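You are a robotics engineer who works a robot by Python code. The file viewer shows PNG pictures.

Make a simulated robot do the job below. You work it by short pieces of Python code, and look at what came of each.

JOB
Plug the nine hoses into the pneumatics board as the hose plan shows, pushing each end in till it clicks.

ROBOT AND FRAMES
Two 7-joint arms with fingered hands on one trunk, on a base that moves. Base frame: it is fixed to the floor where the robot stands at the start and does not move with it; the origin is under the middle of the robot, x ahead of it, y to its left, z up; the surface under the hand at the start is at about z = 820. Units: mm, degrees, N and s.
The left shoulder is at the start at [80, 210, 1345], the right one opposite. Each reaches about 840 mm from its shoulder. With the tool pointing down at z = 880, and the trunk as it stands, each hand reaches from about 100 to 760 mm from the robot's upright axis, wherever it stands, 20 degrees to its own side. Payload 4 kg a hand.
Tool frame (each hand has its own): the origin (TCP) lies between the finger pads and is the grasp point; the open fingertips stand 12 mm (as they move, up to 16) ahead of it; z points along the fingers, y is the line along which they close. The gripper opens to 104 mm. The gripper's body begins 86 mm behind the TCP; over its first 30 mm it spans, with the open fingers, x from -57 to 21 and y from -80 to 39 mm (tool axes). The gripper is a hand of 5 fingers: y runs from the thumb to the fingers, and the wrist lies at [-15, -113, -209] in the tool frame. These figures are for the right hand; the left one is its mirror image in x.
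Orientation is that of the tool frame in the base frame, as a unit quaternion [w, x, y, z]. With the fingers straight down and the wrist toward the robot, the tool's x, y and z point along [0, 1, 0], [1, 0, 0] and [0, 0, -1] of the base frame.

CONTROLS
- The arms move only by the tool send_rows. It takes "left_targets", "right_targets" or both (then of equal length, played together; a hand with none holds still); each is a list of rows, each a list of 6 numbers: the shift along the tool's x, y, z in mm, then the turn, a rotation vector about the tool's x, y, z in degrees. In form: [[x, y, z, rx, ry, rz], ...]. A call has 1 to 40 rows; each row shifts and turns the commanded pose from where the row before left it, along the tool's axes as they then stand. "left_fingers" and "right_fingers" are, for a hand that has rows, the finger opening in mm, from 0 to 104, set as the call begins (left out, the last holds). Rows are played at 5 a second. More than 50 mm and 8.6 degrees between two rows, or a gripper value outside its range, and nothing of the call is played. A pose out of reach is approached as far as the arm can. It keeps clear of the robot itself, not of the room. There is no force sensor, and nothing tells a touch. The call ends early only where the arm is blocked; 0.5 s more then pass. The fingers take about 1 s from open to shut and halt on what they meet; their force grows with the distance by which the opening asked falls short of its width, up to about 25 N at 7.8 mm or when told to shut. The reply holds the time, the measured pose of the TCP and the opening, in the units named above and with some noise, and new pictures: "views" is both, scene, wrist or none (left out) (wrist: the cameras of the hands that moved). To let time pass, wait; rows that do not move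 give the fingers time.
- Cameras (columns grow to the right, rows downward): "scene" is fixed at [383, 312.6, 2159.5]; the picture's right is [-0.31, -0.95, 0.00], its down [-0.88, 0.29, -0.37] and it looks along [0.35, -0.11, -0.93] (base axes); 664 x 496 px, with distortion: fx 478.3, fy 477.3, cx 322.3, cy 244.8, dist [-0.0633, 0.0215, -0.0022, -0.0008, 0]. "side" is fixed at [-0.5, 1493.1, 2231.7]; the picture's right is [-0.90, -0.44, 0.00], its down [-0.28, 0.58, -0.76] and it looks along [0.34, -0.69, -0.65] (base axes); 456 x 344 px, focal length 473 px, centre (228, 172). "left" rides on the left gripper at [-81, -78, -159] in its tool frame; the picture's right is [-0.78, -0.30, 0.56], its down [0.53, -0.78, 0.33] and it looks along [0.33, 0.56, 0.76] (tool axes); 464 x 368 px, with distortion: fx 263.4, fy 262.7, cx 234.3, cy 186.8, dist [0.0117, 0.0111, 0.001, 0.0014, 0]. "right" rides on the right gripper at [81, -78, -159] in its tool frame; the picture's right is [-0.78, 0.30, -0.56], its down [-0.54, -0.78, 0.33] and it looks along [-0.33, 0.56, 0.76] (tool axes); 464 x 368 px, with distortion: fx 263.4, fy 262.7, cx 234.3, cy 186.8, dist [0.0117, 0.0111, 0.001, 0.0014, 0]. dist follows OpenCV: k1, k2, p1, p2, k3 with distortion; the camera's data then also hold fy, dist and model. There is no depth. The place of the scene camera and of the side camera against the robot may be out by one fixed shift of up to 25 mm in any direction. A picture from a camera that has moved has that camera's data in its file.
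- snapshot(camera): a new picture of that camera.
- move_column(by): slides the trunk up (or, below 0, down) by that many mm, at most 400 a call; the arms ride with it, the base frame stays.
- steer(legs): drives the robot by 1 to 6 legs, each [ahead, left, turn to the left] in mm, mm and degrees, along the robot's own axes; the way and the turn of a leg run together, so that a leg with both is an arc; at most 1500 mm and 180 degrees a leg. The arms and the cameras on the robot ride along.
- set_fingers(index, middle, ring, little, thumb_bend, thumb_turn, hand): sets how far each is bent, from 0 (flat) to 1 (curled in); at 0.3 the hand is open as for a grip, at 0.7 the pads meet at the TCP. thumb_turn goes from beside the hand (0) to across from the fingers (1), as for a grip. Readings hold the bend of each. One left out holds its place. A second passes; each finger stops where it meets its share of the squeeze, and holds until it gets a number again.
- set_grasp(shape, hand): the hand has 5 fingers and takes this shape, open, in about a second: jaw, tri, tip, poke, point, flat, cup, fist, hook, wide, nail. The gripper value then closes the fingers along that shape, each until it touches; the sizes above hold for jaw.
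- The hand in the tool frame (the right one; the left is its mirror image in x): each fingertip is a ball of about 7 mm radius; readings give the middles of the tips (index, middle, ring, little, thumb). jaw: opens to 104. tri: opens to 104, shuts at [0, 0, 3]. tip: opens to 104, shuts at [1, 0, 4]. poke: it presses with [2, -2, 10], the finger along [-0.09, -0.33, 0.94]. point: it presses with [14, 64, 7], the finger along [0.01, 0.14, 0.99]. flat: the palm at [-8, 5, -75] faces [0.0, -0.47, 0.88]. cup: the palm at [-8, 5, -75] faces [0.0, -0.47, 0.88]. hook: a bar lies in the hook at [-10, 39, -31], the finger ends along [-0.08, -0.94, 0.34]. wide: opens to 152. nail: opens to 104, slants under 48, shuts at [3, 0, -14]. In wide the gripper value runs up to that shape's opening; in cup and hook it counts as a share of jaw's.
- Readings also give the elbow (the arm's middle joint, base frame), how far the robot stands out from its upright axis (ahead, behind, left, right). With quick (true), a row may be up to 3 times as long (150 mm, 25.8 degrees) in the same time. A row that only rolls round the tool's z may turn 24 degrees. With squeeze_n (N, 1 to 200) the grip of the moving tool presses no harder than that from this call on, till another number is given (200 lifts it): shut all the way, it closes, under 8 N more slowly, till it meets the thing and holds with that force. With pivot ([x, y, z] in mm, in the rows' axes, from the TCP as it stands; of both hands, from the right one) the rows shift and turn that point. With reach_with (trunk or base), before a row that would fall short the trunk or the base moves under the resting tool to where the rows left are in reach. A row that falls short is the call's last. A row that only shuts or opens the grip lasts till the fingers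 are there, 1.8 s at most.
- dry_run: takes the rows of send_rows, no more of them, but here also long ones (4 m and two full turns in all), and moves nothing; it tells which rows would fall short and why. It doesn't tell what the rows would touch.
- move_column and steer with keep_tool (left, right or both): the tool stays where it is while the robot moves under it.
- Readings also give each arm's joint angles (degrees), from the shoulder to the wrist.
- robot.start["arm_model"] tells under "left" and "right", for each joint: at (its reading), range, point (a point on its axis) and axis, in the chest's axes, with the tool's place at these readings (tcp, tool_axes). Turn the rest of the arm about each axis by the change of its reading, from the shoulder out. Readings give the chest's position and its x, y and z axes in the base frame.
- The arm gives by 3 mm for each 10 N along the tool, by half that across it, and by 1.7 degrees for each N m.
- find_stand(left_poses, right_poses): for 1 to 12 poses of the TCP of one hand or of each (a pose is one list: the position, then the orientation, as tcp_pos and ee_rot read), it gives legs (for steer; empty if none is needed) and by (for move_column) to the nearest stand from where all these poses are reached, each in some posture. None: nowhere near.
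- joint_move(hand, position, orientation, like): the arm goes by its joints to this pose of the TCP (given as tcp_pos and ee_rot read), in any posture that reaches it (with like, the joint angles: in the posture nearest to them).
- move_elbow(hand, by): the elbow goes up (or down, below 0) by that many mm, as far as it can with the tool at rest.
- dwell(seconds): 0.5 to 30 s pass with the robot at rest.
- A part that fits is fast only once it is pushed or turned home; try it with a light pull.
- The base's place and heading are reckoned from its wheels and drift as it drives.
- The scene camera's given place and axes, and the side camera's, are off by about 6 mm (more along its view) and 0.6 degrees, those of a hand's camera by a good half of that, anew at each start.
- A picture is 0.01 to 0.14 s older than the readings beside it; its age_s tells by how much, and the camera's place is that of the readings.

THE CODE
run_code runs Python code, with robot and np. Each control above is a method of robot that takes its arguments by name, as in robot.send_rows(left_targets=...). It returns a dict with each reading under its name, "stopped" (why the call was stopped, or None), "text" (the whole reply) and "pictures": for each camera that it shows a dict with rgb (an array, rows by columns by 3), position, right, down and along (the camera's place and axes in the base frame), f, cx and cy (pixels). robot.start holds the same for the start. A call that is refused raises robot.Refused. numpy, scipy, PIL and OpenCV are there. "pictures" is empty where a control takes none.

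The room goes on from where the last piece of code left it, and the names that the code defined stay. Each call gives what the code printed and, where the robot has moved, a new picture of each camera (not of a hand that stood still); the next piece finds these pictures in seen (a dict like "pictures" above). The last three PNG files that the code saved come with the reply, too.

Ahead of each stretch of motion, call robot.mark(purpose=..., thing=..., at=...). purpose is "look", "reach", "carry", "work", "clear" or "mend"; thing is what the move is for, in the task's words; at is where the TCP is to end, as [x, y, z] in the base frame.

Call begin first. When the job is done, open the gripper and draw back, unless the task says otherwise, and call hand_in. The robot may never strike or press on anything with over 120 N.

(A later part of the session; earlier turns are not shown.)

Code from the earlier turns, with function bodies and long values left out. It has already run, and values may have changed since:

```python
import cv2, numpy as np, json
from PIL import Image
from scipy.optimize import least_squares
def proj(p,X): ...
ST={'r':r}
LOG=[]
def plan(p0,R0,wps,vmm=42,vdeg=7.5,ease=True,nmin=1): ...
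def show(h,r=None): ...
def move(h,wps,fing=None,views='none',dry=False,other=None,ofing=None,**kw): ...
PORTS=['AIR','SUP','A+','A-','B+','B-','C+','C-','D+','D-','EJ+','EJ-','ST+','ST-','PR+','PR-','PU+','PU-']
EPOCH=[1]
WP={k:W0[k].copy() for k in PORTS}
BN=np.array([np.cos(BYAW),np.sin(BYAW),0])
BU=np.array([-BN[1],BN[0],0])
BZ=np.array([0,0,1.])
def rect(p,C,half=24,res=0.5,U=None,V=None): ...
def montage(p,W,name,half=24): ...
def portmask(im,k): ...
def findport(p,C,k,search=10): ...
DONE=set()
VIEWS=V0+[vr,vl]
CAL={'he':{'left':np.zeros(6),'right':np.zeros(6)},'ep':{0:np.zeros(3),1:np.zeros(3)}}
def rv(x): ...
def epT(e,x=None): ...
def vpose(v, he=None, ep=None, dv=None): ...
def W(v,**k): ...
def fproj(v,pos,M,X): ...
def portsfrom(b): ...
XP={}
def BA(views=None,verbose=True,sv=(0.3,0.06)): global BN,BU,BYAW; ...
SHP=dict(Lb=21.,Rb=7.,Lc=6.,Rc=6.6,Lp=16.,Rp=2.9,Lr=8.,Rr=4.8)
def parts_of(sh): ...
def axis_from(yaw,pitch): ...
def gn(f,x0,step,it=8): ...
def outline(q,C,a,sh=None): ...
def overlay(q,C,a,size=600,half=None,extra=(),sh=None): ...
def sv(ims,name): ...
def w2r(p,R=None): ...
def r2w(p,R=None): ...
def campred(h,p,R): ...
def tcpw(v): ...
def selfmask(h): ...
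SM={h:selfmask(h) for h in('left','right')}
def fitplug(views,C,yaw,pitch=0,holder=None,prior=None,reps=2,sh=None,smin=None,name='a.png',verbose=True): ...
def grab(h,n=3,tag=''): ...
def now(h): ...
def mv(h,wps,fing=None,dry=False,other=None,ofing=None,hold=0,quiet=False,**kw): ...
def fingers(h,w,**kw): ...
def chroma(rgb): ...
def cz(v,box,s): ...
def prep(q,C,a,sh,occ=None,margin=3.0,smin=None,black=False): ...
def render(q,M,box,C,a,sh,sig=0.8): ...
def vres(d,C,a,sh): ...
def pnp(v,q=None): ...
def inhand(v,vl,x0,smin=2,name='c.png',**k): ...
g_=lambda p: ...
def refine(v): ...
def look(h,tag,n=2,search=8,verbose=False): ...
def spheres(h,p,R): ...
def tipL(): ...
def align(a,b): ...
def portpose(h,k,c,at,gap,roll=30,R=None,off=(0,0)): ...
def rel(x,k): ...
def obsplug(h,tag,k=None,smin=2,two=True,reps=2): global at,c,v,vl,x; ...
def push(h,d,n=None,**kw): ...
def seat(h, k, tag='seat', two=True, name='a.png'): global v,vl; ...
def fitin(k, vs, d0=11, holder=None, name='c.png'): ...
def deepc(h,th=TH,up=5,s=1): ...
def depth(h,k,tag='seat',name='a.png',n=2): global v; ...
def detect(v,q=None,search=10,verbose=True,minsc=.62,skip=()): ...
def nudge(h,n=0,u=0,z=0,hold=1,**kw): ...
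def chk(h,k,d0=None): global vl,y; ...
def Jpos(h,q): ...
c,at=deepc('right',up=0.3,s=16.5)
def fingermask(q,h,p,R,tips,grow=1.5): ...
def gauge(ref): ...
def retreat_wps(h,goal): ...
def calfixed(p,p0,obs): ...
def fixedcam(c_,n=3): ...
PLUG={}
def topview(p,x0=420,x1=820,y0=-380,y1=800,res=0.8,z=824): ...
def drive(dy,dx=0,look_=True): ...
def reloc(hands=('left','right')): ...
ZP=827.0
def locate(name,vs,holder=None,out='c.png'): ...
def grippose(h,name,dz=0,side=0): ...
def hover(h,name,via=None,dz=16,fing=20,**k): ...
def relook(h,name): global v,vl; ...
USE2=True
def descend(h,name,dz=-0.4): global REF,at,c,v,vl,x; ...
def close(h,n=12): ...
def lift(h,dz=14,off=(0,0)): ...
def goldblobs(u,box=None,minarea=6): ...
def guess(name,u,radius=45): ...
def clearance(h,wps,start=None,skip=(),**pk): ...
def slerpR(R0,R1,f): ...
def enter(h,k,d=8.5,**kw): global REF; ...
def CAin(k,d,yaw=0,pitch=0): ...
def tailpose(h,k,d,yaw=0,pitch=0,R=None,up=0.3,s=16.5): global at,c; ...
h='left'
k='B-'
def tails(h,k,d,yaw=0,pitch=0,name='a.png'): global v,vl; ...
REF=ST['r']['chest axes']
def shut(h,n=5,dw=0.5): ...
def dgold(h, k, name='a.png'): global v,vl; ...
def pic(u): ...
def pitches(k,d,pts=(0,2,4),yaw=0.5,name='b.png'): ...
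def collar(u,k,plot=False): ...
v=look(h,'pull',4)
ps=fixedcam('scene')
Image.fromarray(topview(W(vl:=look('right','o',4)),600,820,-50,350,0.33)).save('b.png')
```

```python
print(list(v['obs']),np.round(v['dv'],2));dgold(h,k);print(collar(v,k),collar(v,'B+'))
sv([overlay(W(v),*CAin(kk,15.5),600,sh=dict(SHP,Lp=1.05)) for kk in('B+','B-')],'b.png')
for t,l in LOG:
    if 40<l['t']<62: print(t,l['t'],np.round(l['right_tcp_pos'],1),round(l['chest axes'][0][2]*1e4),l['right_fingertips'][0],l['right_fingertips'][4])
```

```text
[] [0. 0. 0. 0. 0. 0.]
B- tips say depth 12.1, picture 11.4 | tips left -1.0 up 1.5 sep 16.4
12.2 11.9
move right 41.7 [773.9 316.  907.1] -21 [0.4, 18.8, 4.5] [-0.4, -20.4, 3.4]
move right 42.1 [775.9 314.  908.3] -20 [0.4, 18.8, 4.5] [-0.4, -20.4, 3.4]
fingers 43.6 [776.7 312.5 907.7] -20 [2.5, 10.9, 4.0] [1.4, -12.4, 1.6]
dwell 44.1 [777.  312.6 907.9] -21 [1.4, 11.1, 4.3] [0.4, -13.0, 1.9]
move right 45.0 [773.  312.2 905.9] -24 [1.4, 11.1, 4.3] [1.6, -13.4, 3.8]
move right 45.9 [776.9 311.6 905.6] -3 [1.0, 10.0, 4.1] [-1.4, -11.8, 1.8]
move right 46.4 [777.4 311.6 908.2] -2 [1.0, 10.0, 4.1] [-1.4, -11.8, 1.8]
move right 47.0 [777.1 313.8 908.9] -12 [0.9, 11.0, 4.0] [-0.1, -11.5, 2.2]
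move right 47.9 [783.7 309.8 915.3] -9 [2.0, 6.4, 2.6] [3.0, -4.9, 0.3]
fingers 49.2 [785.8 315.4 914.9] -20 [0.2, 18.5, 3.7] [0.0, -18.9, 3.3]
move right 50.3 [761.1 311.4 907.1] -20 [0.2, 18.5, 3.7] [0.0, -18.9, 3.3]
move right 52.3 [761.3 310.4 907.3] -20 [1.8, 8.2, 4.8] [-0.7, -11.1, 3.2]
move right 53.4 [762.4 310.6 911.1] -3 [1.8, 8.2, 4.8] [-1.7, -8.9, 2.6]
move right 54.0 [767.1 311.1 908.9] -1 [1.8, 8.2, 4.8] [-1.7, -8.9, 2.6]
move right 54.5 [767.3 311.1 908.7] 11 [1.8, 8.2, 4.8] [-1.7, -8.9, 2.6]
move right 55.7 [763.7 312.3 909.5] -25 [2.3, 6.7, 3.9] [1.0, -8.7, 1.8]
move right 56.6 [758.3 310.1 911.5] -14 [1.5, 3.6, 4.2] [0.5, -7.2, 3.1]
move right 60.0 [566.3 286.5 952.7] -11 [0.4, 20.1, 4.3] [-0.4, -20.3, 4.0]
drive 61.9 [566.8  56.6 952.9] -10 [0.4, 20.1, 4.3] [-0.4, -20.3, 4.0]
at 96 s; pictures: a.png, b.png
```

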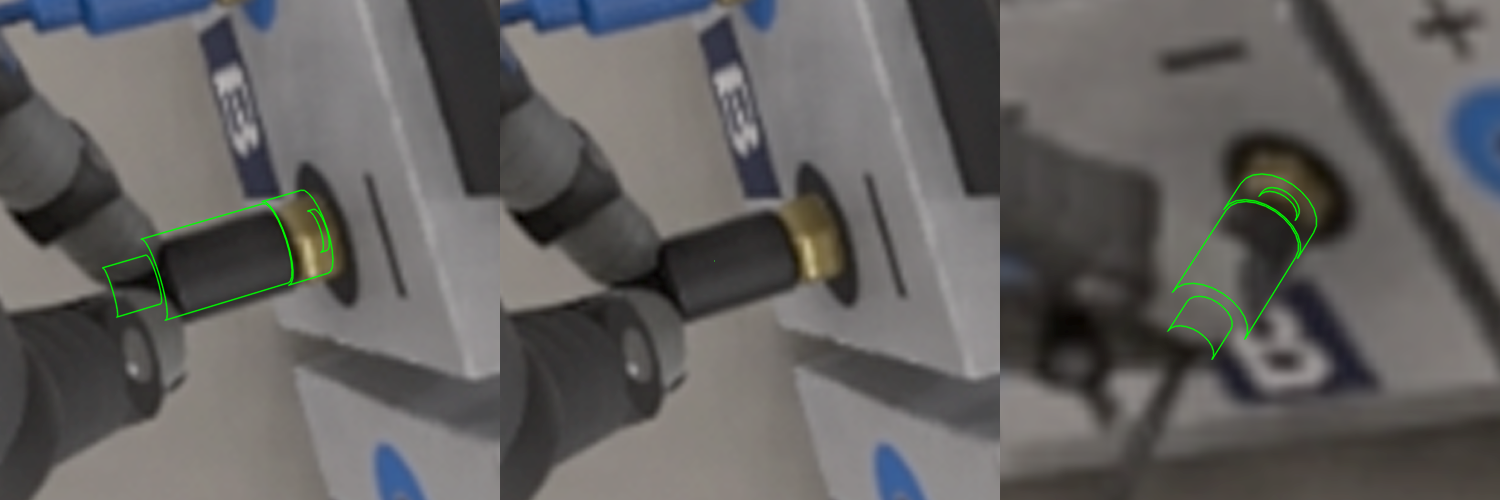

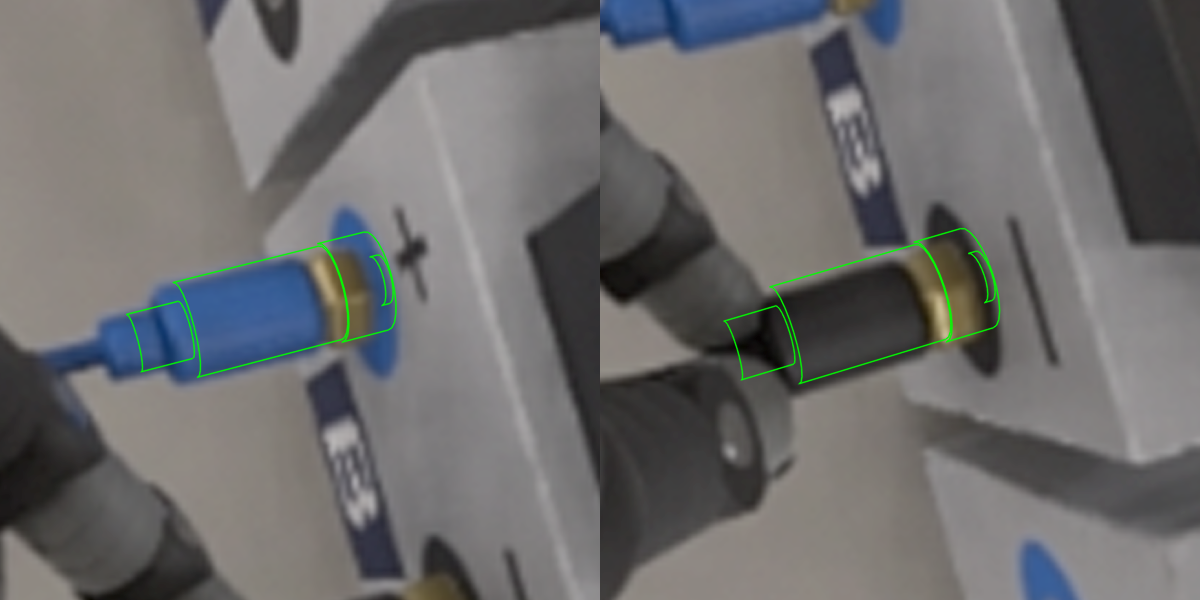

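```python
print(XP,len(VIEWS),PORTS)
REFT={}
for kk in PORTS:
    L=[];Wt=[]
    for u in VIEWS:
        if kk not in u['obs'] or len(u['obs'])<4: continue
        q=W(u);w=WP[kk]-q['position'];cs=w@BN/np.linalg.norm(w)
        if cs<.4: continue
        uv=proj(q,WP[kk]+np.array([[0,0,32],[0,0,-32]]))
        if (uv<2).any() or (uv[:,0]>461).any() or (uv[:,1]>365).any(): continue
        im=rect(q,WP[kk],40,.5).astype(float);L.append(im);Wt.append(cs/np.linalg.norm(w))
    o=np.argsort(Wt)[::-1][:9];print(kk,len(L),end=' ')
    if len(L): REFT[kk]=np.median([L[i] for i in o],0)
ims=[cv2.resize(REFT.get(kk,np.zeros((161,161,3))).astype(np.uint8),None,fx=1.4,fy=1.4) for kk in PORTS]
Image.fromarray(np.vstack([np.hstack(ims[i*6:i*6+6]) for i in range(3)])).save('a.png')
```

```text
{} 128 ['AIR', 'SUP', 'A+', 'A-', 'B+', 'B-', 'C+', 'C-', 'D+', 'D-', 'EJ+', 'EJ-', 'ST+', 'ST-', 'PR+', 'PR-', 'PU+', 'PU-']
AIR 59 SUP 54 A+ 54 A- 55 B+ 16 B- 32 C+ 49 C- 48 D+ 36 D- 31 EJ+ 4 EJ- 15 ST+ 21 ST- 63 PR+ 56 PR- 14 PU+ 15 PU- 2
at 96 s; pictures: a.png
```

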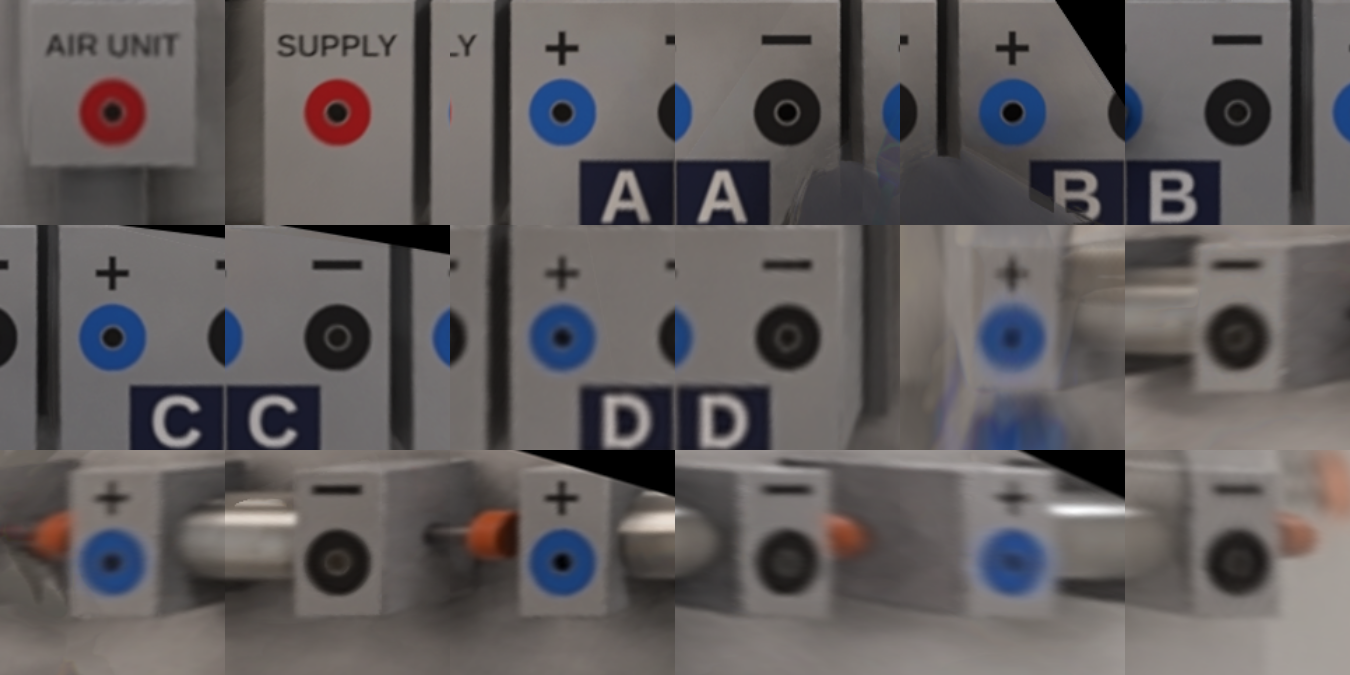

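```python
LM={}
def _tpl(kk,u0,z0,hu,hz):
    im=REFT[kk].mean(2).astype(np.float32);i0,j0=80-z0*2,80-u0*2
    return im[int(i0-hz*2):int(i0+hz*2)+1,int(j0-hu*2):int(j0+hu*2)+1].copy()
for kk in PORTS:
    if kk[-1]=='+': LM['m'+kk]=(kk,0,23,10,9,_tpl('A+',0,23,10,9))
    elif kk[-1]=='-': LM['m'+kk]=(kk,0,25.5,12.5,6.5,_tpl('A-',0,25.5,12.5,6.5))
    else: LM['m'+kk]=(kk,0,24,24,7,_tpl(kk,0,24,24,7))
for L_ in 'ABCD':
    src=L_+'-';LM['l'+L_]=(src,23,-27,16.5,12.5,_tpl(src,23,-27,16.5,12.5))
for n_,(kk,u0,z0,hu,hz,T) in LM.items(): XP[n_]=WP[kk]+u0*BU+z0*BZ
def findlm(q,n_,search=7,hand=None):
    kk,u0,z0,hu,hz,T=LM[n_];C=XP[n_];w=C-q['position']
    if w@BN/np.linalg.norm(w)<.15 or w@q['along']<60: return None
    cor=np.array([[1,1],[-1,1],[-1,-1],[1,-1]])*[hu,hz];uv=proj(q,C+np.outer(cor[:,0],BU)+np.outer(cor[:,1],BZ))
    if (uv<1).any() or (uv[:,0]>462).any() or (uv[:,1]>366).any() or w@q['along']/np.linalg.norm(w)<.55: return None
    if cv2.contourArea(uv.astype(np.float32))<40: return None
    x0,y0=np.floor(uv.min(0)).astype(int);x1,y1=np.ceil(uv.max(0)).astype(int)+1;S=4
    H=cv2.getPerspectiveTransform(np.float32([[0,0],[T.shape[1]-1,0],[T.shape[1]-1,T.shape[0]-1],[0,T.shape[0]-1]]),np.float32((uv-[x0,y0]+.5)*S-.5))
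    sz=((x1-x0)*S,(y1-y0)*S);t=cv2.warpPerspective(T,H,sz,flags=cv2.INTER_LINEAR,borderMode=cv2.BORDER_REPLICATE);m=cv2.warpPerspective(np.ones_like(T),H,sz)
    t=cv2.GaussianBlur(t,(0,0),.55*S);m=(m>.9).astype(np.float32)
    G=cv2.copyMakeBorder(q['rgb'].astype(np.float32).mean(2),20,20,20,20,cv2.BORDER_REPLICATE)
    P=cv2.resize(G[y0+20-search:y1+20+search,x0+20-search:x1+20+search],None,fx=S,fy=S,interpolation=cv2.INTER_CUBIC)
    sc=np.nan_to_num(cv2.matchTemplate(P,t,cv2.TM_CCOEFF_NORMED,mask=m),posinf=0,neginf=0);iy,ix=np.unravel_index(sc.argmax(),sc.shape)
    if not(0<iy<sc.shape[0]-1 and 0<ix<sc.shape[1]-1): return None
    sub=lambda a,b,c_:.5*(a-c_)/min(a-2*b+c_,-1e-9)
    d=np.array([ix+sub(*sc[iy,ix-1:ix+2]),iy+sub(*sc[iy-1:iy+2,ix])])/S-search
    o=proj(q,C)[0]+d
    if hand and SM[hand][int(np.clip(o[1],0,367)),int(np.clip(o[0],0,463))]: return None
    return o,float(sc.max())
data={n_:[] for n_ in LM}
for u in VIEWS[::2]:
    if len([kk for kk in u['obs'] if kk in WP])<4: continue
    q=W(u)
    for n_ in LM:
        o=findlm(q,n_,3,u['hand'])
        if o and o[1]>.9: data[n_].append((q,o[0],o[1]))
for n_,D in data.items():
    if len(D)<3: print(n_,len(D));continue
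    f=lambda d:np.concatenate([(proj(q,XP[n_]+d[0]*BN+d[1]*BU+d[2]*BZ)[0]-o)/.15 for q,o,_ in D]+[d/.5])
    s=least_squares(f,np.zeros(3),loss='soft_l1');print(n_,len(D),np.round(s.x,2),'rms %.2f'%(np.median(np.abs(s.fun))*.15*1.5),'sc %.2f'%np.median([t[2] for t in D]))
```

```text
mAIR 30 [-0.25  0.03  0.13] rms 0.05 sc 0.97
mSUP 31 [-0.15 -0.15  0.11] rms 0.04 sc 0.97
mA+ 36 [-0.17 -0.11  0.09] rms 0.05 sc 0.99
mA- 43 [-0.17 -0.07  0.02] rms 0.05 sc 0.99
mB+ 42 [-0.18 -0.11  0.  ] rms 0.07 sc 0.96
mB- 43 [-0.15 -0.08 -0.02] rms 0.07 sc 0.98
mC+ 45 [-0.18 -0.03  0.05] rms 0.09 sc 0.99
mC- 34 [-0.14 -0.1  -0.01] rms 0.08 sc 0.98
mD+ 14 [-0.07  0.03 -0.05] rms 0.03 sc 0.99
mD- 10 [ 0.02 -0.26 -0.07] rms 0.02 sc 0.99
mEJ+ 3 [-0.17 -0.14 -0.02] rms 0.04 sc 0.98
mEJ- 6 [ 0.04  0.1  -0.07] rms 0.02 sc 0.99
mST+ 11 [-0.04  0.02 -0.05] rms 0.05 sc 0.99
mST- 34 [-0.07 -0.22 -0.01] rms 0.07 sc 0.99
mPR+ 25 [-0.05 -0.27 -0.  ] rms 0.06 sc 0.98
mPR- 12 [-0.01 -0.01  0.  ] rms 0.03 sc 0.98
mPU+ 13 [-0.2  -0.06 -0.02] rms 0.06 sc 0.97
mPU- 1
lA 46 [-0.1  -0.05  0.03] rms 0.05 sc 0.98
lB 27 [-0.16 -0.05  0.11] rms 0.06 sc 0.98
lC 33 [-0.13  0.03  0.07] rms 0.05 sc 0.98
lD 18 [-0.02  0.    0.01] rms 0.03 sc 0.98
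at 96 s; pictures: none, as the robot has not moved
```

```python
for n_ in LM: XP[n_]=XP[n_]-.13*BN-.08*BU+.03*BZ
SV=(1.1,0.1)
def PT(kk): return WP[kk] if kk in WP else XP[kk]
def marks(u,search=7,minsc=.88):
    q=W(u);out={}
    for n_ in LM:
        o=findlm(q,n_,search,u['hand'])
        if o and o[1]>minsc: out[n_]=o[0]
    return out
def prune(u,lim=.6):
    for it in range(6):
        refine(u)
        if not u['obs']: return
        q=W(u);e={kk:np.linalg.norm(proj(q,PT(kk))[0]-o) for kk,o in u['obs'].items()};kk=max(e,key=e.get)
        if e[kk]<lim: return
        del u['obs'][kk]
def look(h,tag,n=2,search=8,verbose=False):
    u=grab(h,n,tag);u['obs']=marks(u,8);prune(u,1.0)
    m=marks(u,3) if u['obs'] else {};detect(u,W(u),search=4 if m else search,verbose=verbose,minsc=.78);u['obs'].update(m);prune(u);VIEWS.append(u)
    if len(u['obs'])<2: print('FEW LANDMARKS',h,list(u['obs']))
    return u
def reloc(hands=('left','right')):
    e=EPOCH[0];vs=[grab(h,2,'reloc') for h in hands];x0=CAL['ep'][e].copy()
    for it,search in enumerate((16,8)):
        for u in vs:
            q=W(u);u['obs']={}
            if it: m=marks(u,4);detect(u,q,search=search,verbose=False,minsc=.78);u['obs'].update(m);continue
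            for k in PORTS:
                if k in DONE: continue
                w=WP[k]-q['position']
                if w@BN/np.linalg.norm(w)<.25: continue
                o=findport(q,WP[k],k,search)
                if o and o[1]>.8 and 10.5<o[2]<12.3 and not SM[u['hand']][int(np.clip(o[0][1],0,367)),int(np.clip(o[0][0],0,463))]: u['obs'][k]=o[0]
            u['obs'].update(marks(u,12,.92))
        def f(x):
            o=[(x[:3]-x0)/[8,8,.5],x[3:]/np.tile([SV[0]]*3+[SV[1]]*3,len(vs))]
            for i,u in enumerate(vs):
                if u['obs']: o.append(((fproj(u,*vpose(u,ep=x[:3],dv=x[3+6*i:9+6*i]),np.array([PT(k) for k in u['obs']]))-np.array(list(u['obs'].values())))/.12).ravel())
            return np.concatenate(o)
        s=least_squares(f,np.r_[CAL['ep'][e],np.zeros(6*len(vs))],loss='soft_l1',f_scale=2)
        CAL['ep'][e]=s.x[:3]
        for i,u in enumerate(vs): u['dv']=s.x[3+6*i:9+6*i]
    print('epoch',e,np.round(CAL['ep'][e],2),'was',np.round(x0,2),[len(u['obs']) for u in vs],'max res %.2f'%(np.abs(s.fun[3+6*len(vs):]).max()*.12))
    VIEWS.extend(vs);return vs
import time;t0=time.time()
v=look('left','pull',4);print(time.time()-t0,list(v['obs']),np.round(v['dv'],2),v['res'],collar(v,'B-'),collar(v,'B+'))
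DONE.add('B-')
# dv statistics
for hh in('left','right'):
    D=np.array([u['dv'] for u in VIEWS if u['hand']==hh and len(u['obs'])>=5 and u['ep']==2]);print(hh,len(D),np.round(D.mean(0),2),np.round(D.std(0),2))
```

```text
2.4965484142303467 ['A+', 'A-', 'C+', 'C-', 'ST-', 'mA+', 'mA-', 'mB+', 'mB-', 'mC+', 'lA', 'lB', 'lC'] [ 2.56  0.51  0.64  0.14 -0.11  0.16] 0.24016364281629876 15.5 15.0
left 16 [ 0.47  0.3   0.33  0.04 -0.04  0.02] [1.09 1.03 0.62 0.05 0.05 0.05]
right 27 [ 0.08  1.55 -0.17 -0.01 -0.   -0.  ] [0.34 0.88 0.25 0.05 0.02 0.03]
at 96 s; pictures: none, as the robot has not moved
```

```python
h='left';name='R2';PLUG['R2']=np.array([716,121,827.5,-87.])
p,R=grippose(h,name,0);goal=(p+[-12,145,100],R)
wps=retreat_wps(h,goal);wps.insert(2,((wps[1][0]+goal[0])/2+[-15,0,25],slerpR(wps[1][1],R,.5)))
clearance(h,wps,skip=('B-',));d=mv(h,wps,dry=True)
robot.mark(purpose='clear',thing='hose end in valve B -',at=[float(t) for t in w2r(goal[0])])
if 'every row' in d['text']:
    mv(h,wps,fing=22,hold=0)
    robot.mark(purpose='reach',thing='right end of the second black hose',at=[float(t) for t in w2r(p)])
    vs=drive(-145)
    v=vs[0];Image.fromarray(topview(W(v),640,800,20,260,0.25)).save('a.png');print(collar(v,'B-'),collar(vs[1],'B-'))
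```

```text
clear: board (29.7, 0, 4) table 81 other hand 190 plugs (13.8, 'B+', 0, 1)
16 rows: every row is in reach
16 rows err [-3.  -2.3 -0.8] [-0.09  0.37 -0.44]
left t 99.3 pos [702.2 265.1 931.6] w 21.3 tips [0.3, 18.1, 5.0] [0.2, -18.1, 2.8] q [ 73.  15. -66.  88.  49. -59.   0.] el [ 285.  368. 1052.]
base [201.9, -67.0, -0.4] t 101.2
epoch 3 [2.23 0.35 0.52] was [ 1.02 -1.3   0.3 ] [6, 15] max res 0.18
14.0 6.5
at 101 s; pictures: scene, right, left, side, a.png
```

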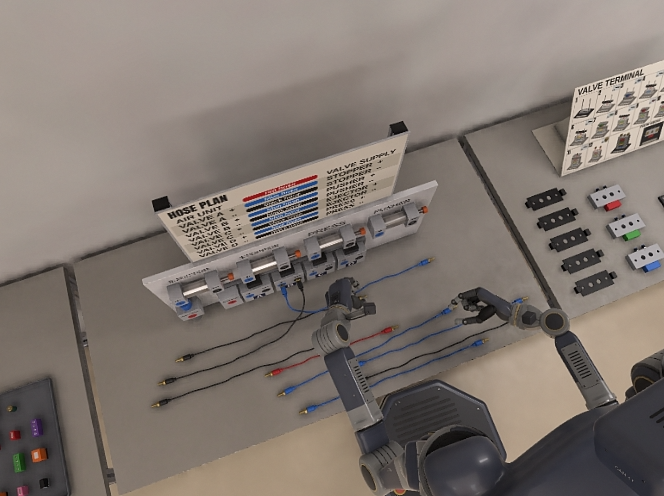

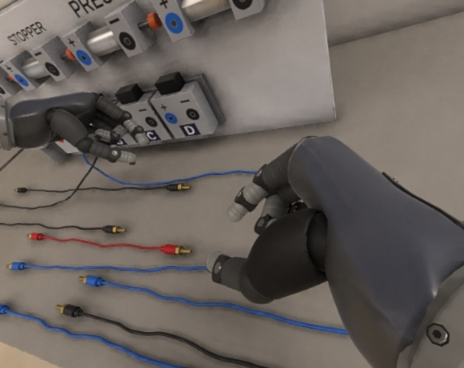

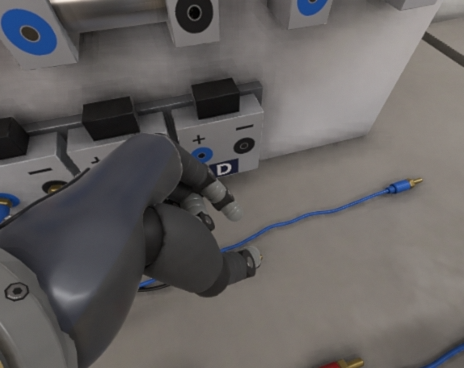

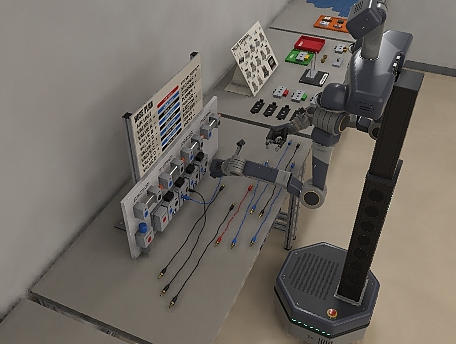

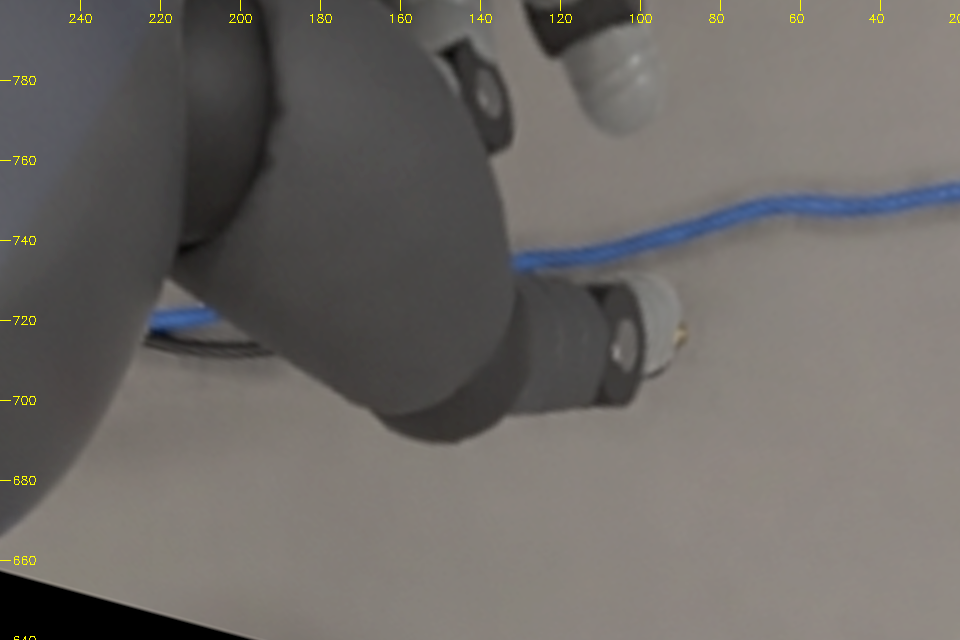

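```python
vr=look('right','o',4);x=locate('R2',[vr],out='b.png')
p,R=grippose(h,name,16);mv(h,[(p,R)],fing=20,squeeze_n=5);x=relook(h,name)
```

```text
plug [714.21 124.69 827.01 -87.06   0.01] sd [0.53 0.45 0.15 1.47 0.2 ] rms 9.7
R2 moved by [-1.8  3.7 -0.5 -0.1]
5 rows err [ 1.2  1.1 -1.3] [ 0.   -0.06 -0.19]
left t 102.5 pos [715.4 123.5 847.1] w 19.8 tips [-0.1, 17.5, 4.0] [-0.4, -17.2, 4.0] q [ 66.  17. -64.  70.  59. -46. -14.] el [ 299.  226. 1056.]
plug [714.75 123.73 827.09 -88.36   0.13] sd [0.21 0.09 0.13 0.53 0.19] rms 6.9
R2 moved by [ 0.5 -1.   0.1 -1.3]
at 102 s; pictures: scene, left, side, b.png, c.png
```

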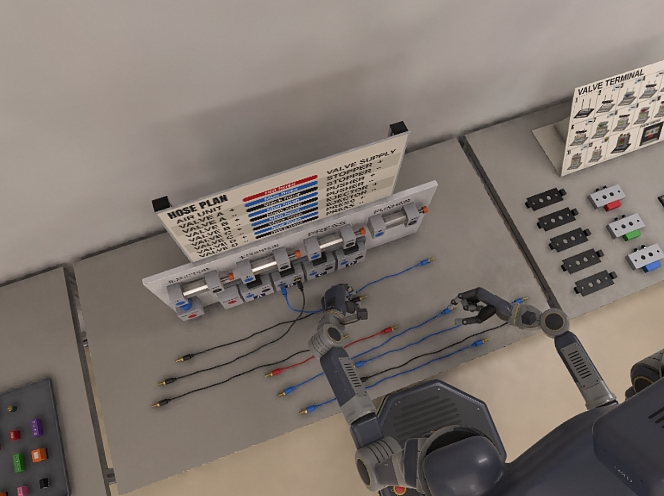

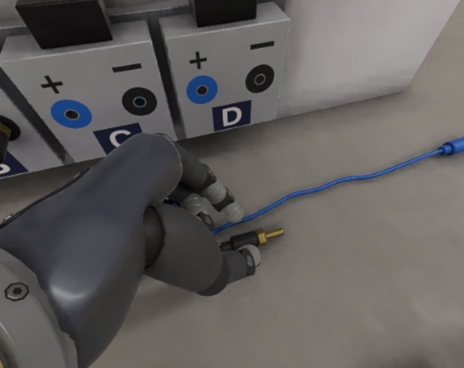

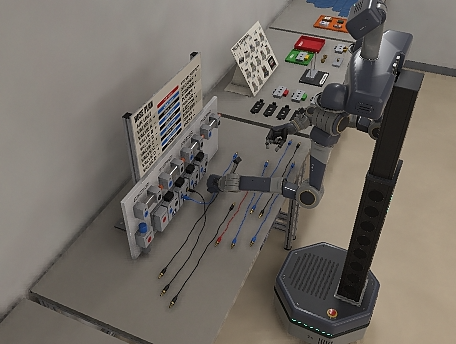

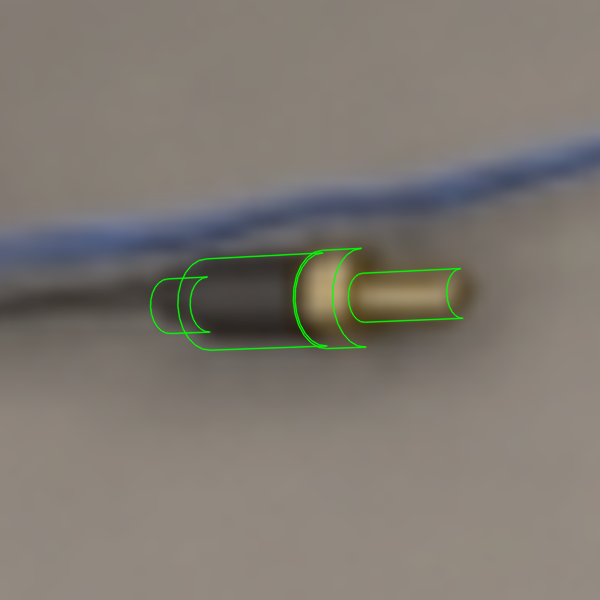

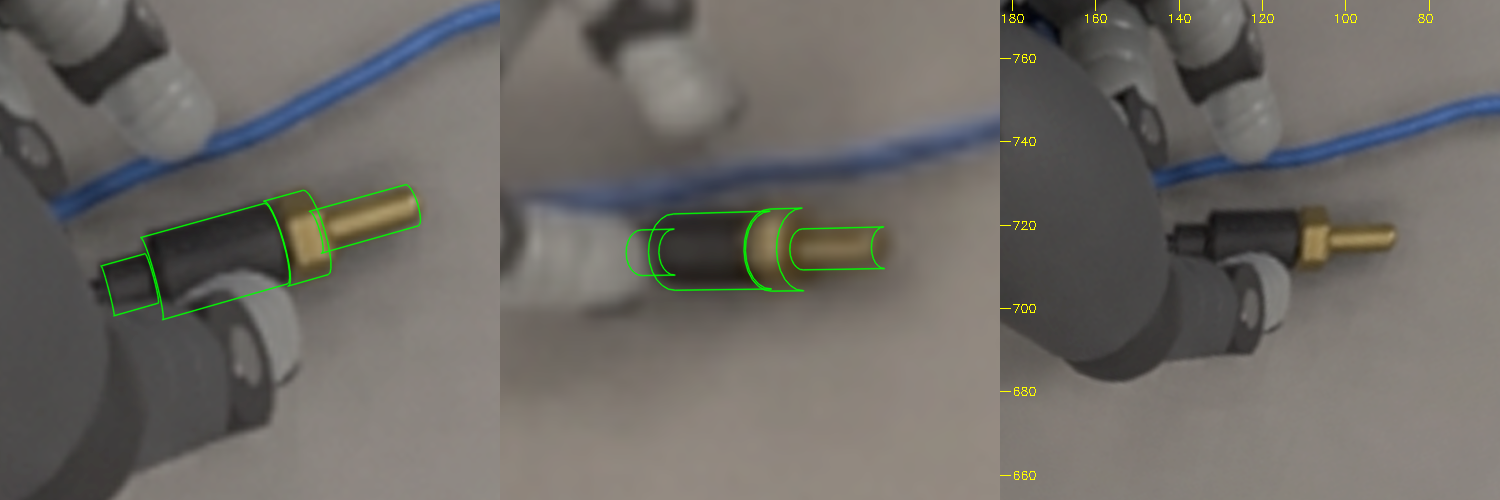

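```python
def descend(h,name,dz=0,side=0,fing=None):
    global v,vl,x,c,at,REF
    REF=ST['r']['chest axes'];p,R=grippose(h,name,dz,side)
    mv(h,[(p,R)],vmm=7,ease=False,fing=fing);gauge(REF)
    o='left' if h=='right' else 'right'
    v=look(h,'down');vl=look(o,'o');print('tcp',np.round(now(h)[0]-p,1),'z',round(now(h)[0][2],1))
    x,c,at=inhand(v,vl if USE2 else None,np.r_[PLUG[name],0],smin=None,prior=lambda x:np.array([(x[2]-ZP)/.15,x[4]/.2]))
descend(h,name,-0.3,side=1.2,fing=15)
```

```text
3 rows err [0.8 0.4 0. ] [ 0.   -0.05  0.6 ]
left t 103.5 pos [714.4 121.8 832.1] w 14.9 tips [-1.8, 13.8, 4.3] [-0.6, -15.0, 2.8] q [ 65.  17. -64.  66.  62. -44. -17.] el [ 302.  229. 1057.]
tilt x1e4: 2  side -1 [201.7, -61.9, 1344.4]
tcp [0.4 0.7 0.7] z 832.8
plug [715.06 123.56 827.13 -89.16   0.14] sd [0.19 0.08 0.14 0.47 0.19] rms 5.8
in hand [0.4 0.5 6.6] theta 35.0 yaw -1.3 below tips 3.4 ahead 0.5 side 1.1 sep 28.8
at 104 s; pictures: scene, left, side, c.png
```

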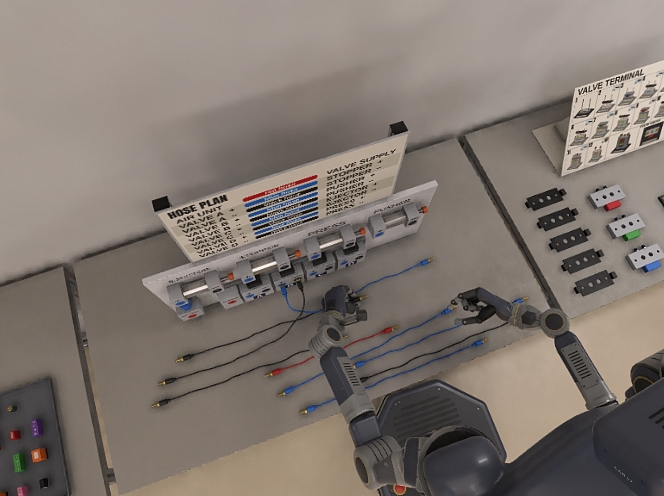

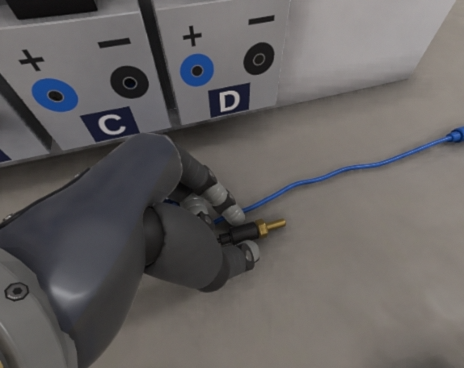

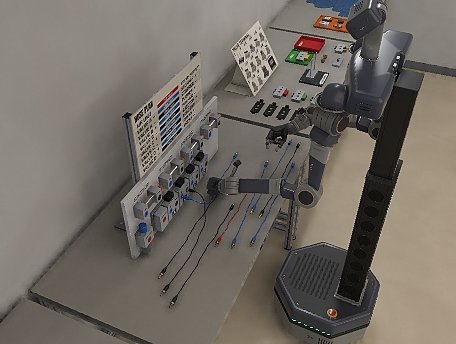

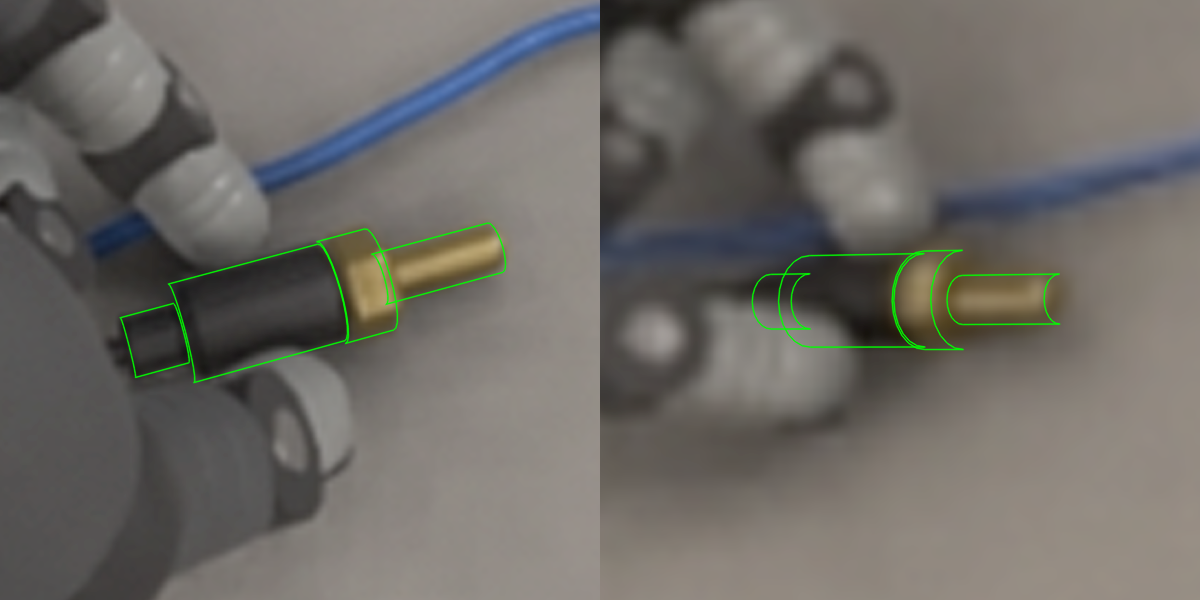

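```python
shut(h,5);robot.mark(purpose='carry',thing='black hose end to valve C -',at=[float(t) for t in w2r(WP['C-']-BN*45)])
lift(h,14,off=(-3,0));obsplug(h,'lift')
```

```text
left t 104.6 pos [714.  121.6 832. ] w 6.9 tips [-1.1, 13.1, 4.7] [-1.1, -12.0, 3.7] q [ 65.  17. -64.  66.  62. -44. -17.] el [ 302.  229. 1057.]
[0.65, 0.96, 0.98, 0.99, 0.67, 1.0]
3 rows err [0.8 1.7 1.6] [ 0.08 -0.18  0.23]
left t 105.7 pos [711.8 123.3 847.6] w 9.2 tips [-0.7, 12.8, 3.6] [-1.1, -12.0, 3.7] q [ 68.  17. -66.  70.  60. -46. -14.] el [ 296.  228. 1055.]
plug [712.27 123.41 839.86 -90.59   1.43] sd [0.33 0.18 0.61 0.62 1.04] rms 6.4
in hand [0.6 1.  7.1] theta 33.6 yaw -2.7 below tips 3.7 ahead 0.6 side 0.6 sep 24.8
at 106 s; pictures: scene, left, side, c.png
```

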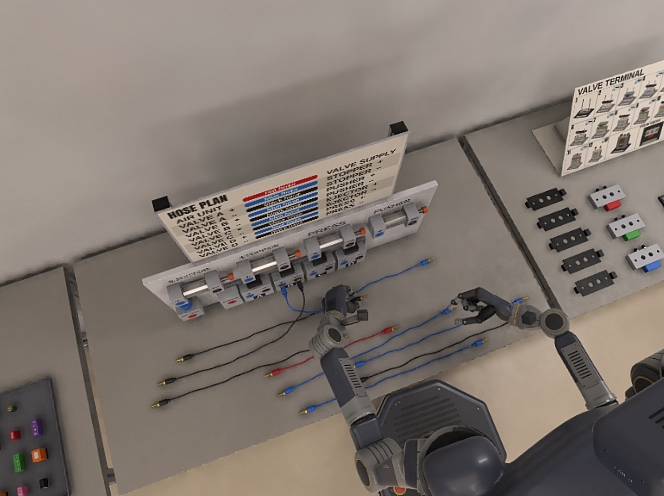

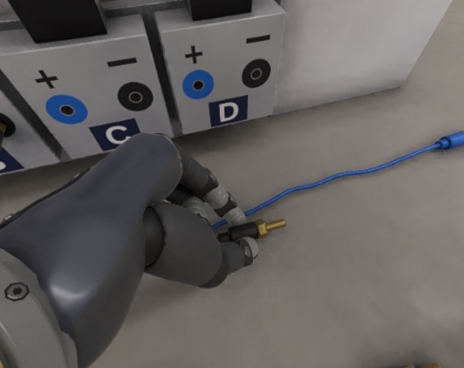

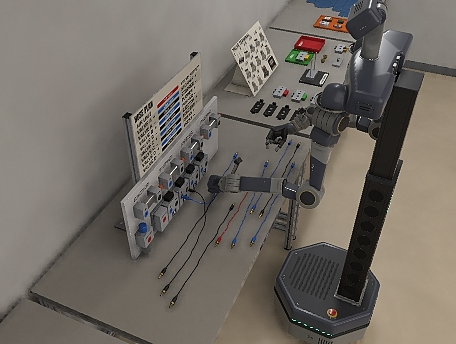

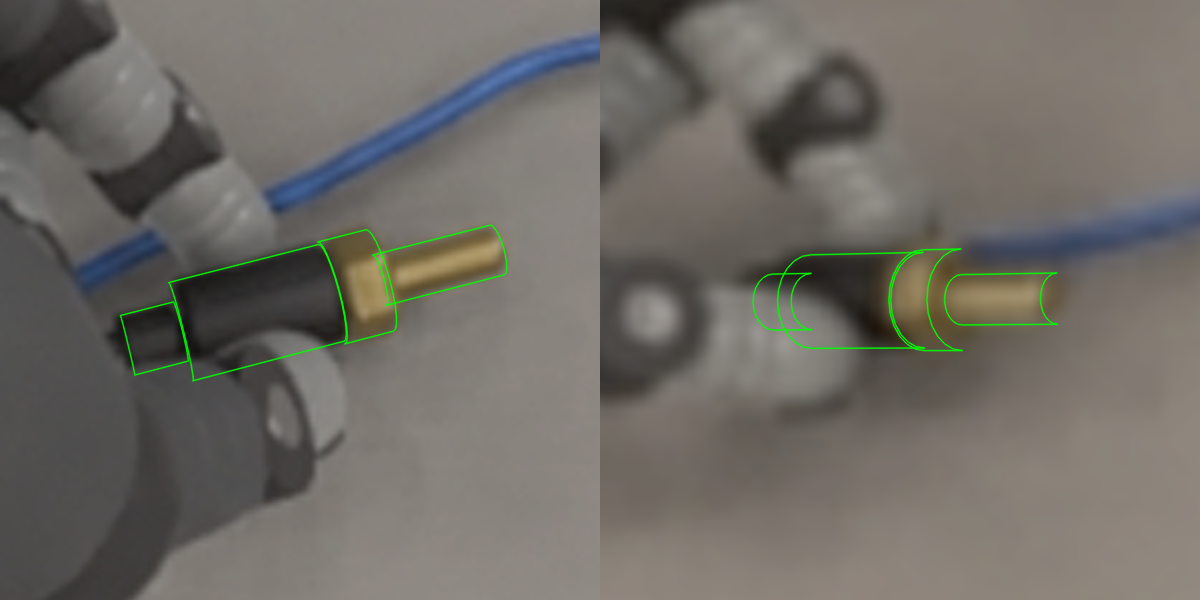

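```python
def carry(h,k,back=48,side=0,other=None,ofing=None,roll=30,rise=28,via=None,gap=7):
    p,R=portpose(h,k,c,at,gap,roll);p0,R0=now(h)
    wps=[(p0+(p-p0)*[0,.06,0]+[-3,0,rise],slerpR(R0,R,.12))]+[(w,slerpR(R0,R,f)) for w,f in (via or [])]+[(p-BN*back+BU*side+[0,0,6],slerpR(R0,R,.8)),(p-BN*18,R),(p,R)]
    clearance(h,wps);d=mv(h,wps,dry=True,other=other)
    if 'every row' in d['text']:
        mv(h,wps,vmm=28,vdeg=7.5,other=other,ofing=ofing);return obsplug(h,'pre',k)
k='C-';carry(h,k,back=45,side=-12)
```

```text
clear: board (32.5, 15, 4) table 20 other hand 222 plugs (49.3, 'B-', 15, 2)
16 rows: every row is in reach
16 rows err [ 2.  -0.7 -0.7] [ 0.27  0.2  -0.32]
left t 109.2 pos [763.6 171.2 911.2] w 7.3 tips [-0.7, 13.3, 4.7] [-1.1, -12.0, 3.7] q [ 43.  25. -59.  83.   1. -76. 131.] el [ 360.  239. 1068.]
plug [765.27 174.62 903.78  -0.42   5.6 ] sd [0.2  0.21 0.68 0.53 1.29] rms 8.1
in hand [1.  1.3 7.7] theta 29.9 yaw -7.5 below tips 3.9 ahead 0.0 side 0.6 sep 25.3
C- tip: depth -7.1 left -2.2 up 1.1 | yaw -2.7 pitch 5.6
at 109 s; pictures: scene, left, side, c.png
```

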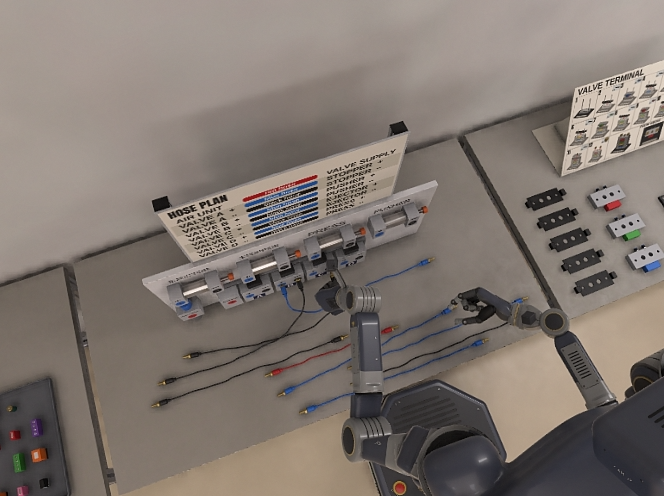

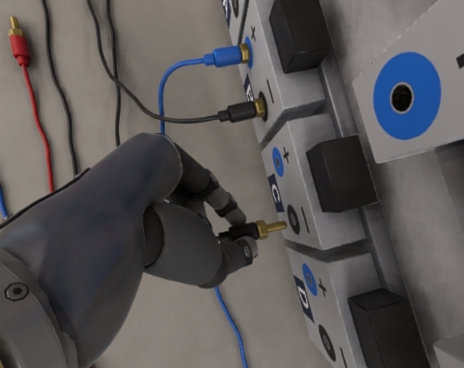

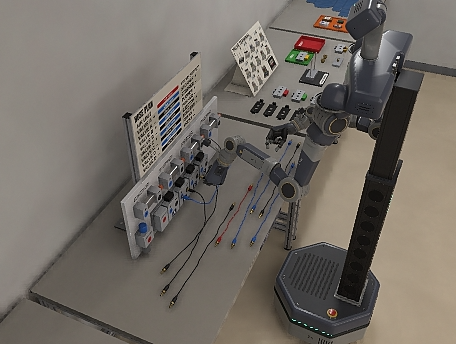

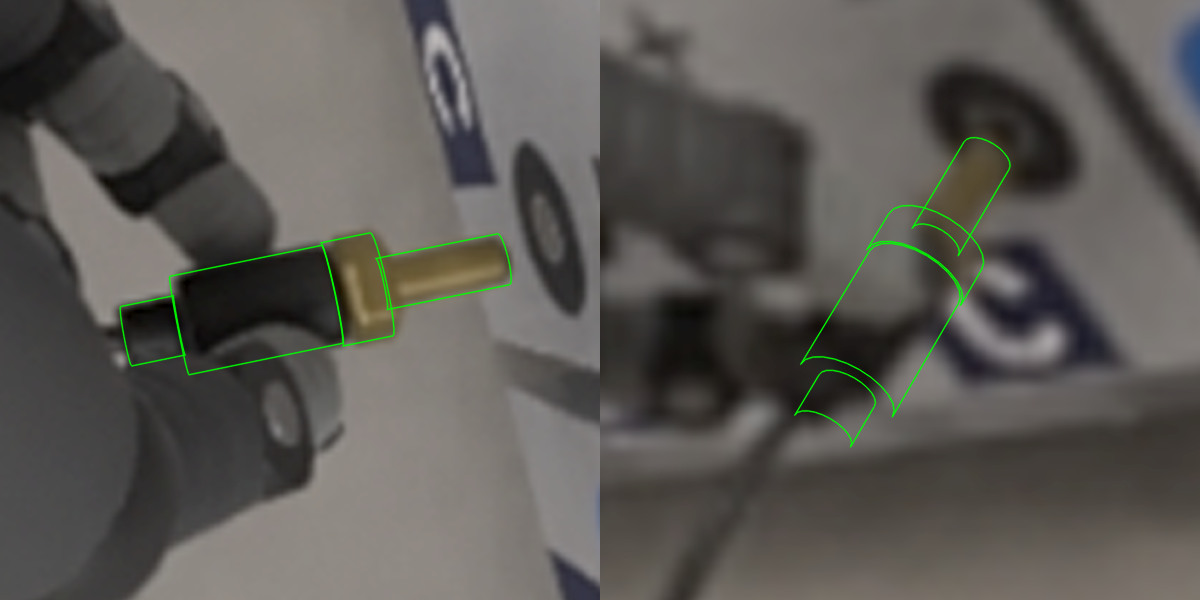

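```python
def hoseoff(u,C,a,rng=9):
    q=W(u);w=q['position']-C;e=np.cross(a,w);e/=np.linalg.norm(e);s0=-(SHP['Lb']/2+SHP['Lr'])
    ss=np.arange(-20,-40,-1.);tt=np.arange(-24,24.01,.25);X=C+ss[:,None,None]*a+tt[None,:,None]*e
    uv=proj(q,X.reshape(-1,3)).reshape(len(ss),len(tt),2).astype(np.float32)
    I=cv2.remap(q['rgb'].astype(np.float32),uv[...,0],uv[...,1],cv2.INTER_CUBIC);L=-np.log(np.maximum(I[...,1],1)+15)
    L=cv2.GaussianBlur(L,(0,0),sigmaX=2.5,sigmaY=.3);n=17
    Rg=L-np.maximum(np.roll(L,n,1),np.roll(L,-n,1))*.5-(np.roll(L,n,1)+np.roll(L,-n,1))*.25;Rg=np.clip(Rg,-.05,.35);best=(-9,)
    for sl in np.arange(-.4,.41,.02):
        t0=np.arange(-rng,rng,.25);idx=np.clip(np.round((t0[None]+sl*(s0-ss)[:,None]+24)*4).astype(int),0,len(tt)-1)
        sc=np.take_along_axis(Rg,idx,1).mean(0);i=sc.argmax()
        if sc[i]>best[0]: best=(sc[i],t0[i],sl)
    return C+s0*a+best[1]*e,e,best
def obsplug(h,tag,k=None,smin=2,two=True,reps=2,black=None,fresh=True):
    global x,c,at,v,vl
    o='left' if h=='right' else 'right'
    if fresh: v=look(h,tag);vl=look(o,tag+' o',4) if two else None
    pw,Rw=tcpw(v);a=Rw@at;x0=np.r_[pw+Rw@c,np.degrees(np.arctan2(a[1],a[0])),np.degrees(np.arcsin(a[2]))];pr=None;ex=[]
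    if (BLACK if black is None else black) and two:
        x0=fitplug([v,vl],x0[:3],x0[3],x0[4],holder=[v],name=None,smin=smin,reps=1,verbose=False)
        T,e,b=hoseoff(vl,x0[:3],axis_from(*x0[3:]));print('hose line: score %.2f offset %.1f slope %.2f'%b);s0=-(SHP['Lb']/2+SHP['Lr'])
        if b[0]>.06: pr=lambda x:np.array([(x[:3]+s0*axis_from(*x[3:5])-T)@e/.3]);ex=[T]
    x,c,at=inhand(v,vl,x0,reps=reps,smin=smin,prior=pr,name=None)
    sv([overlay(W(u),x[:3],axis_from(*x[3:]),500,extra=ex) for u in(v,vl) if u is not None],'c.png')
    if k: return rel(x,k)
BLACK=True
obsplug(h,'pre',k)
```

```text
hose line: score 0.23 offset -5.0 slope 0.04
plug [764.52 174.91 906.97  -0.94  -0.37] sd [0.1  0.16 0.26 0.44 0.6 ] rms 8.3
in hand [0.  0.  4.8] theta 35.4 yaw -5.1 below tips 1.0 ahead -0.3 side -0.6 sep 25.3
C- tip: depth -7.7 left -2.2 up 0.8 | yaw -3.2 pitch -0.4
at 109 s; pictures: c.png
```

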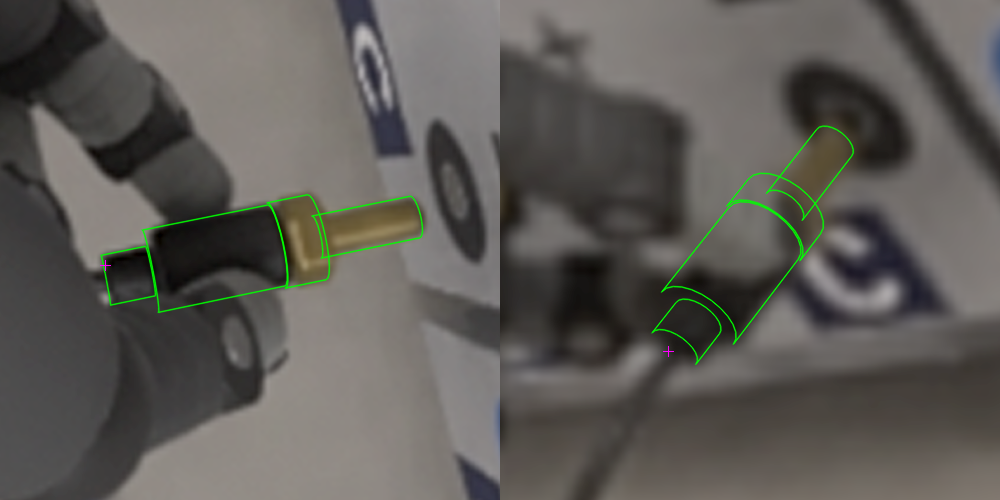

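```python
def state(h,k,name='a.png',two=True):
    global v,vl
    o='left' if h=='right' else 'right'
    v=look(h,'seat',3);pw,Rw=tcpw(v);T=[pw+Rw@v['tips'][i] for i in(0,4)];m=(T[0]+T[1])/2
    d=collar(v,k);s=(WP[k]+BN*(d-tipL())-m)@BN
    print(k,'depth %.1f | tips behind centre %.1f left %.1f up %.1f sep %.1f'%(d,s,(m-WP[k])@BU,(m-WP[k])[2],np.linalg.norm(T[0]-T[1])),end=' ');gauge(REF)
    ims=[overlay(W(v),*CAin(k,d),450,sh=dict(SHP,Lp=max(16.4-d,1.05)))]
    if two:
        vl=look(o,'o',4);C,a=CAin(k,d);Tt,e,b=hoseoff(vl,C,a);L=tipL()-d+17.3
        print('  hose line score %.2f -> tail up %.1f (pitch %.1f) slope %.2f'%(b[0],b[1]/e[2],-np.degrees(b[1]/e[2]/L),b[2]))
        ims.append(overlay(W(vl),C,a,450,sh=dict(SHP,Lp=max(16.4-d,1.05)),extra=[Tt]))
    sv(ims,name);return d
enter(h,k,12.3,squeeze_n=10);d=state(h,k)
```

```text
7 rows err [-1.6 -0.5  0.4] [-0.14  0.47  0.27]
left t 111.1 pos [779.9 171.6 909.9] w 7.4 tips [-0.6, 11.6, 4.4] [0.5, -10.9, 2.9] q [ 38.  29. -58.  78.   3. -76. 137.] el [ 378.  246. 1076.]
tilt x1e4: 9  side 0 [202.1, -62.6, 1344.6]
C- depth 9.6 | tips behind centre 0.4 left 0.8 up 1.4 sep 22.6 tilt x1e4: 9  side 0 [202.1, -62.6, 1344.6]
  hose line score 0.35 -> tail up -0.6 (pitch 0.8) slope 0.00
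at 111 s; pictures: scene, left, side, a.png
```

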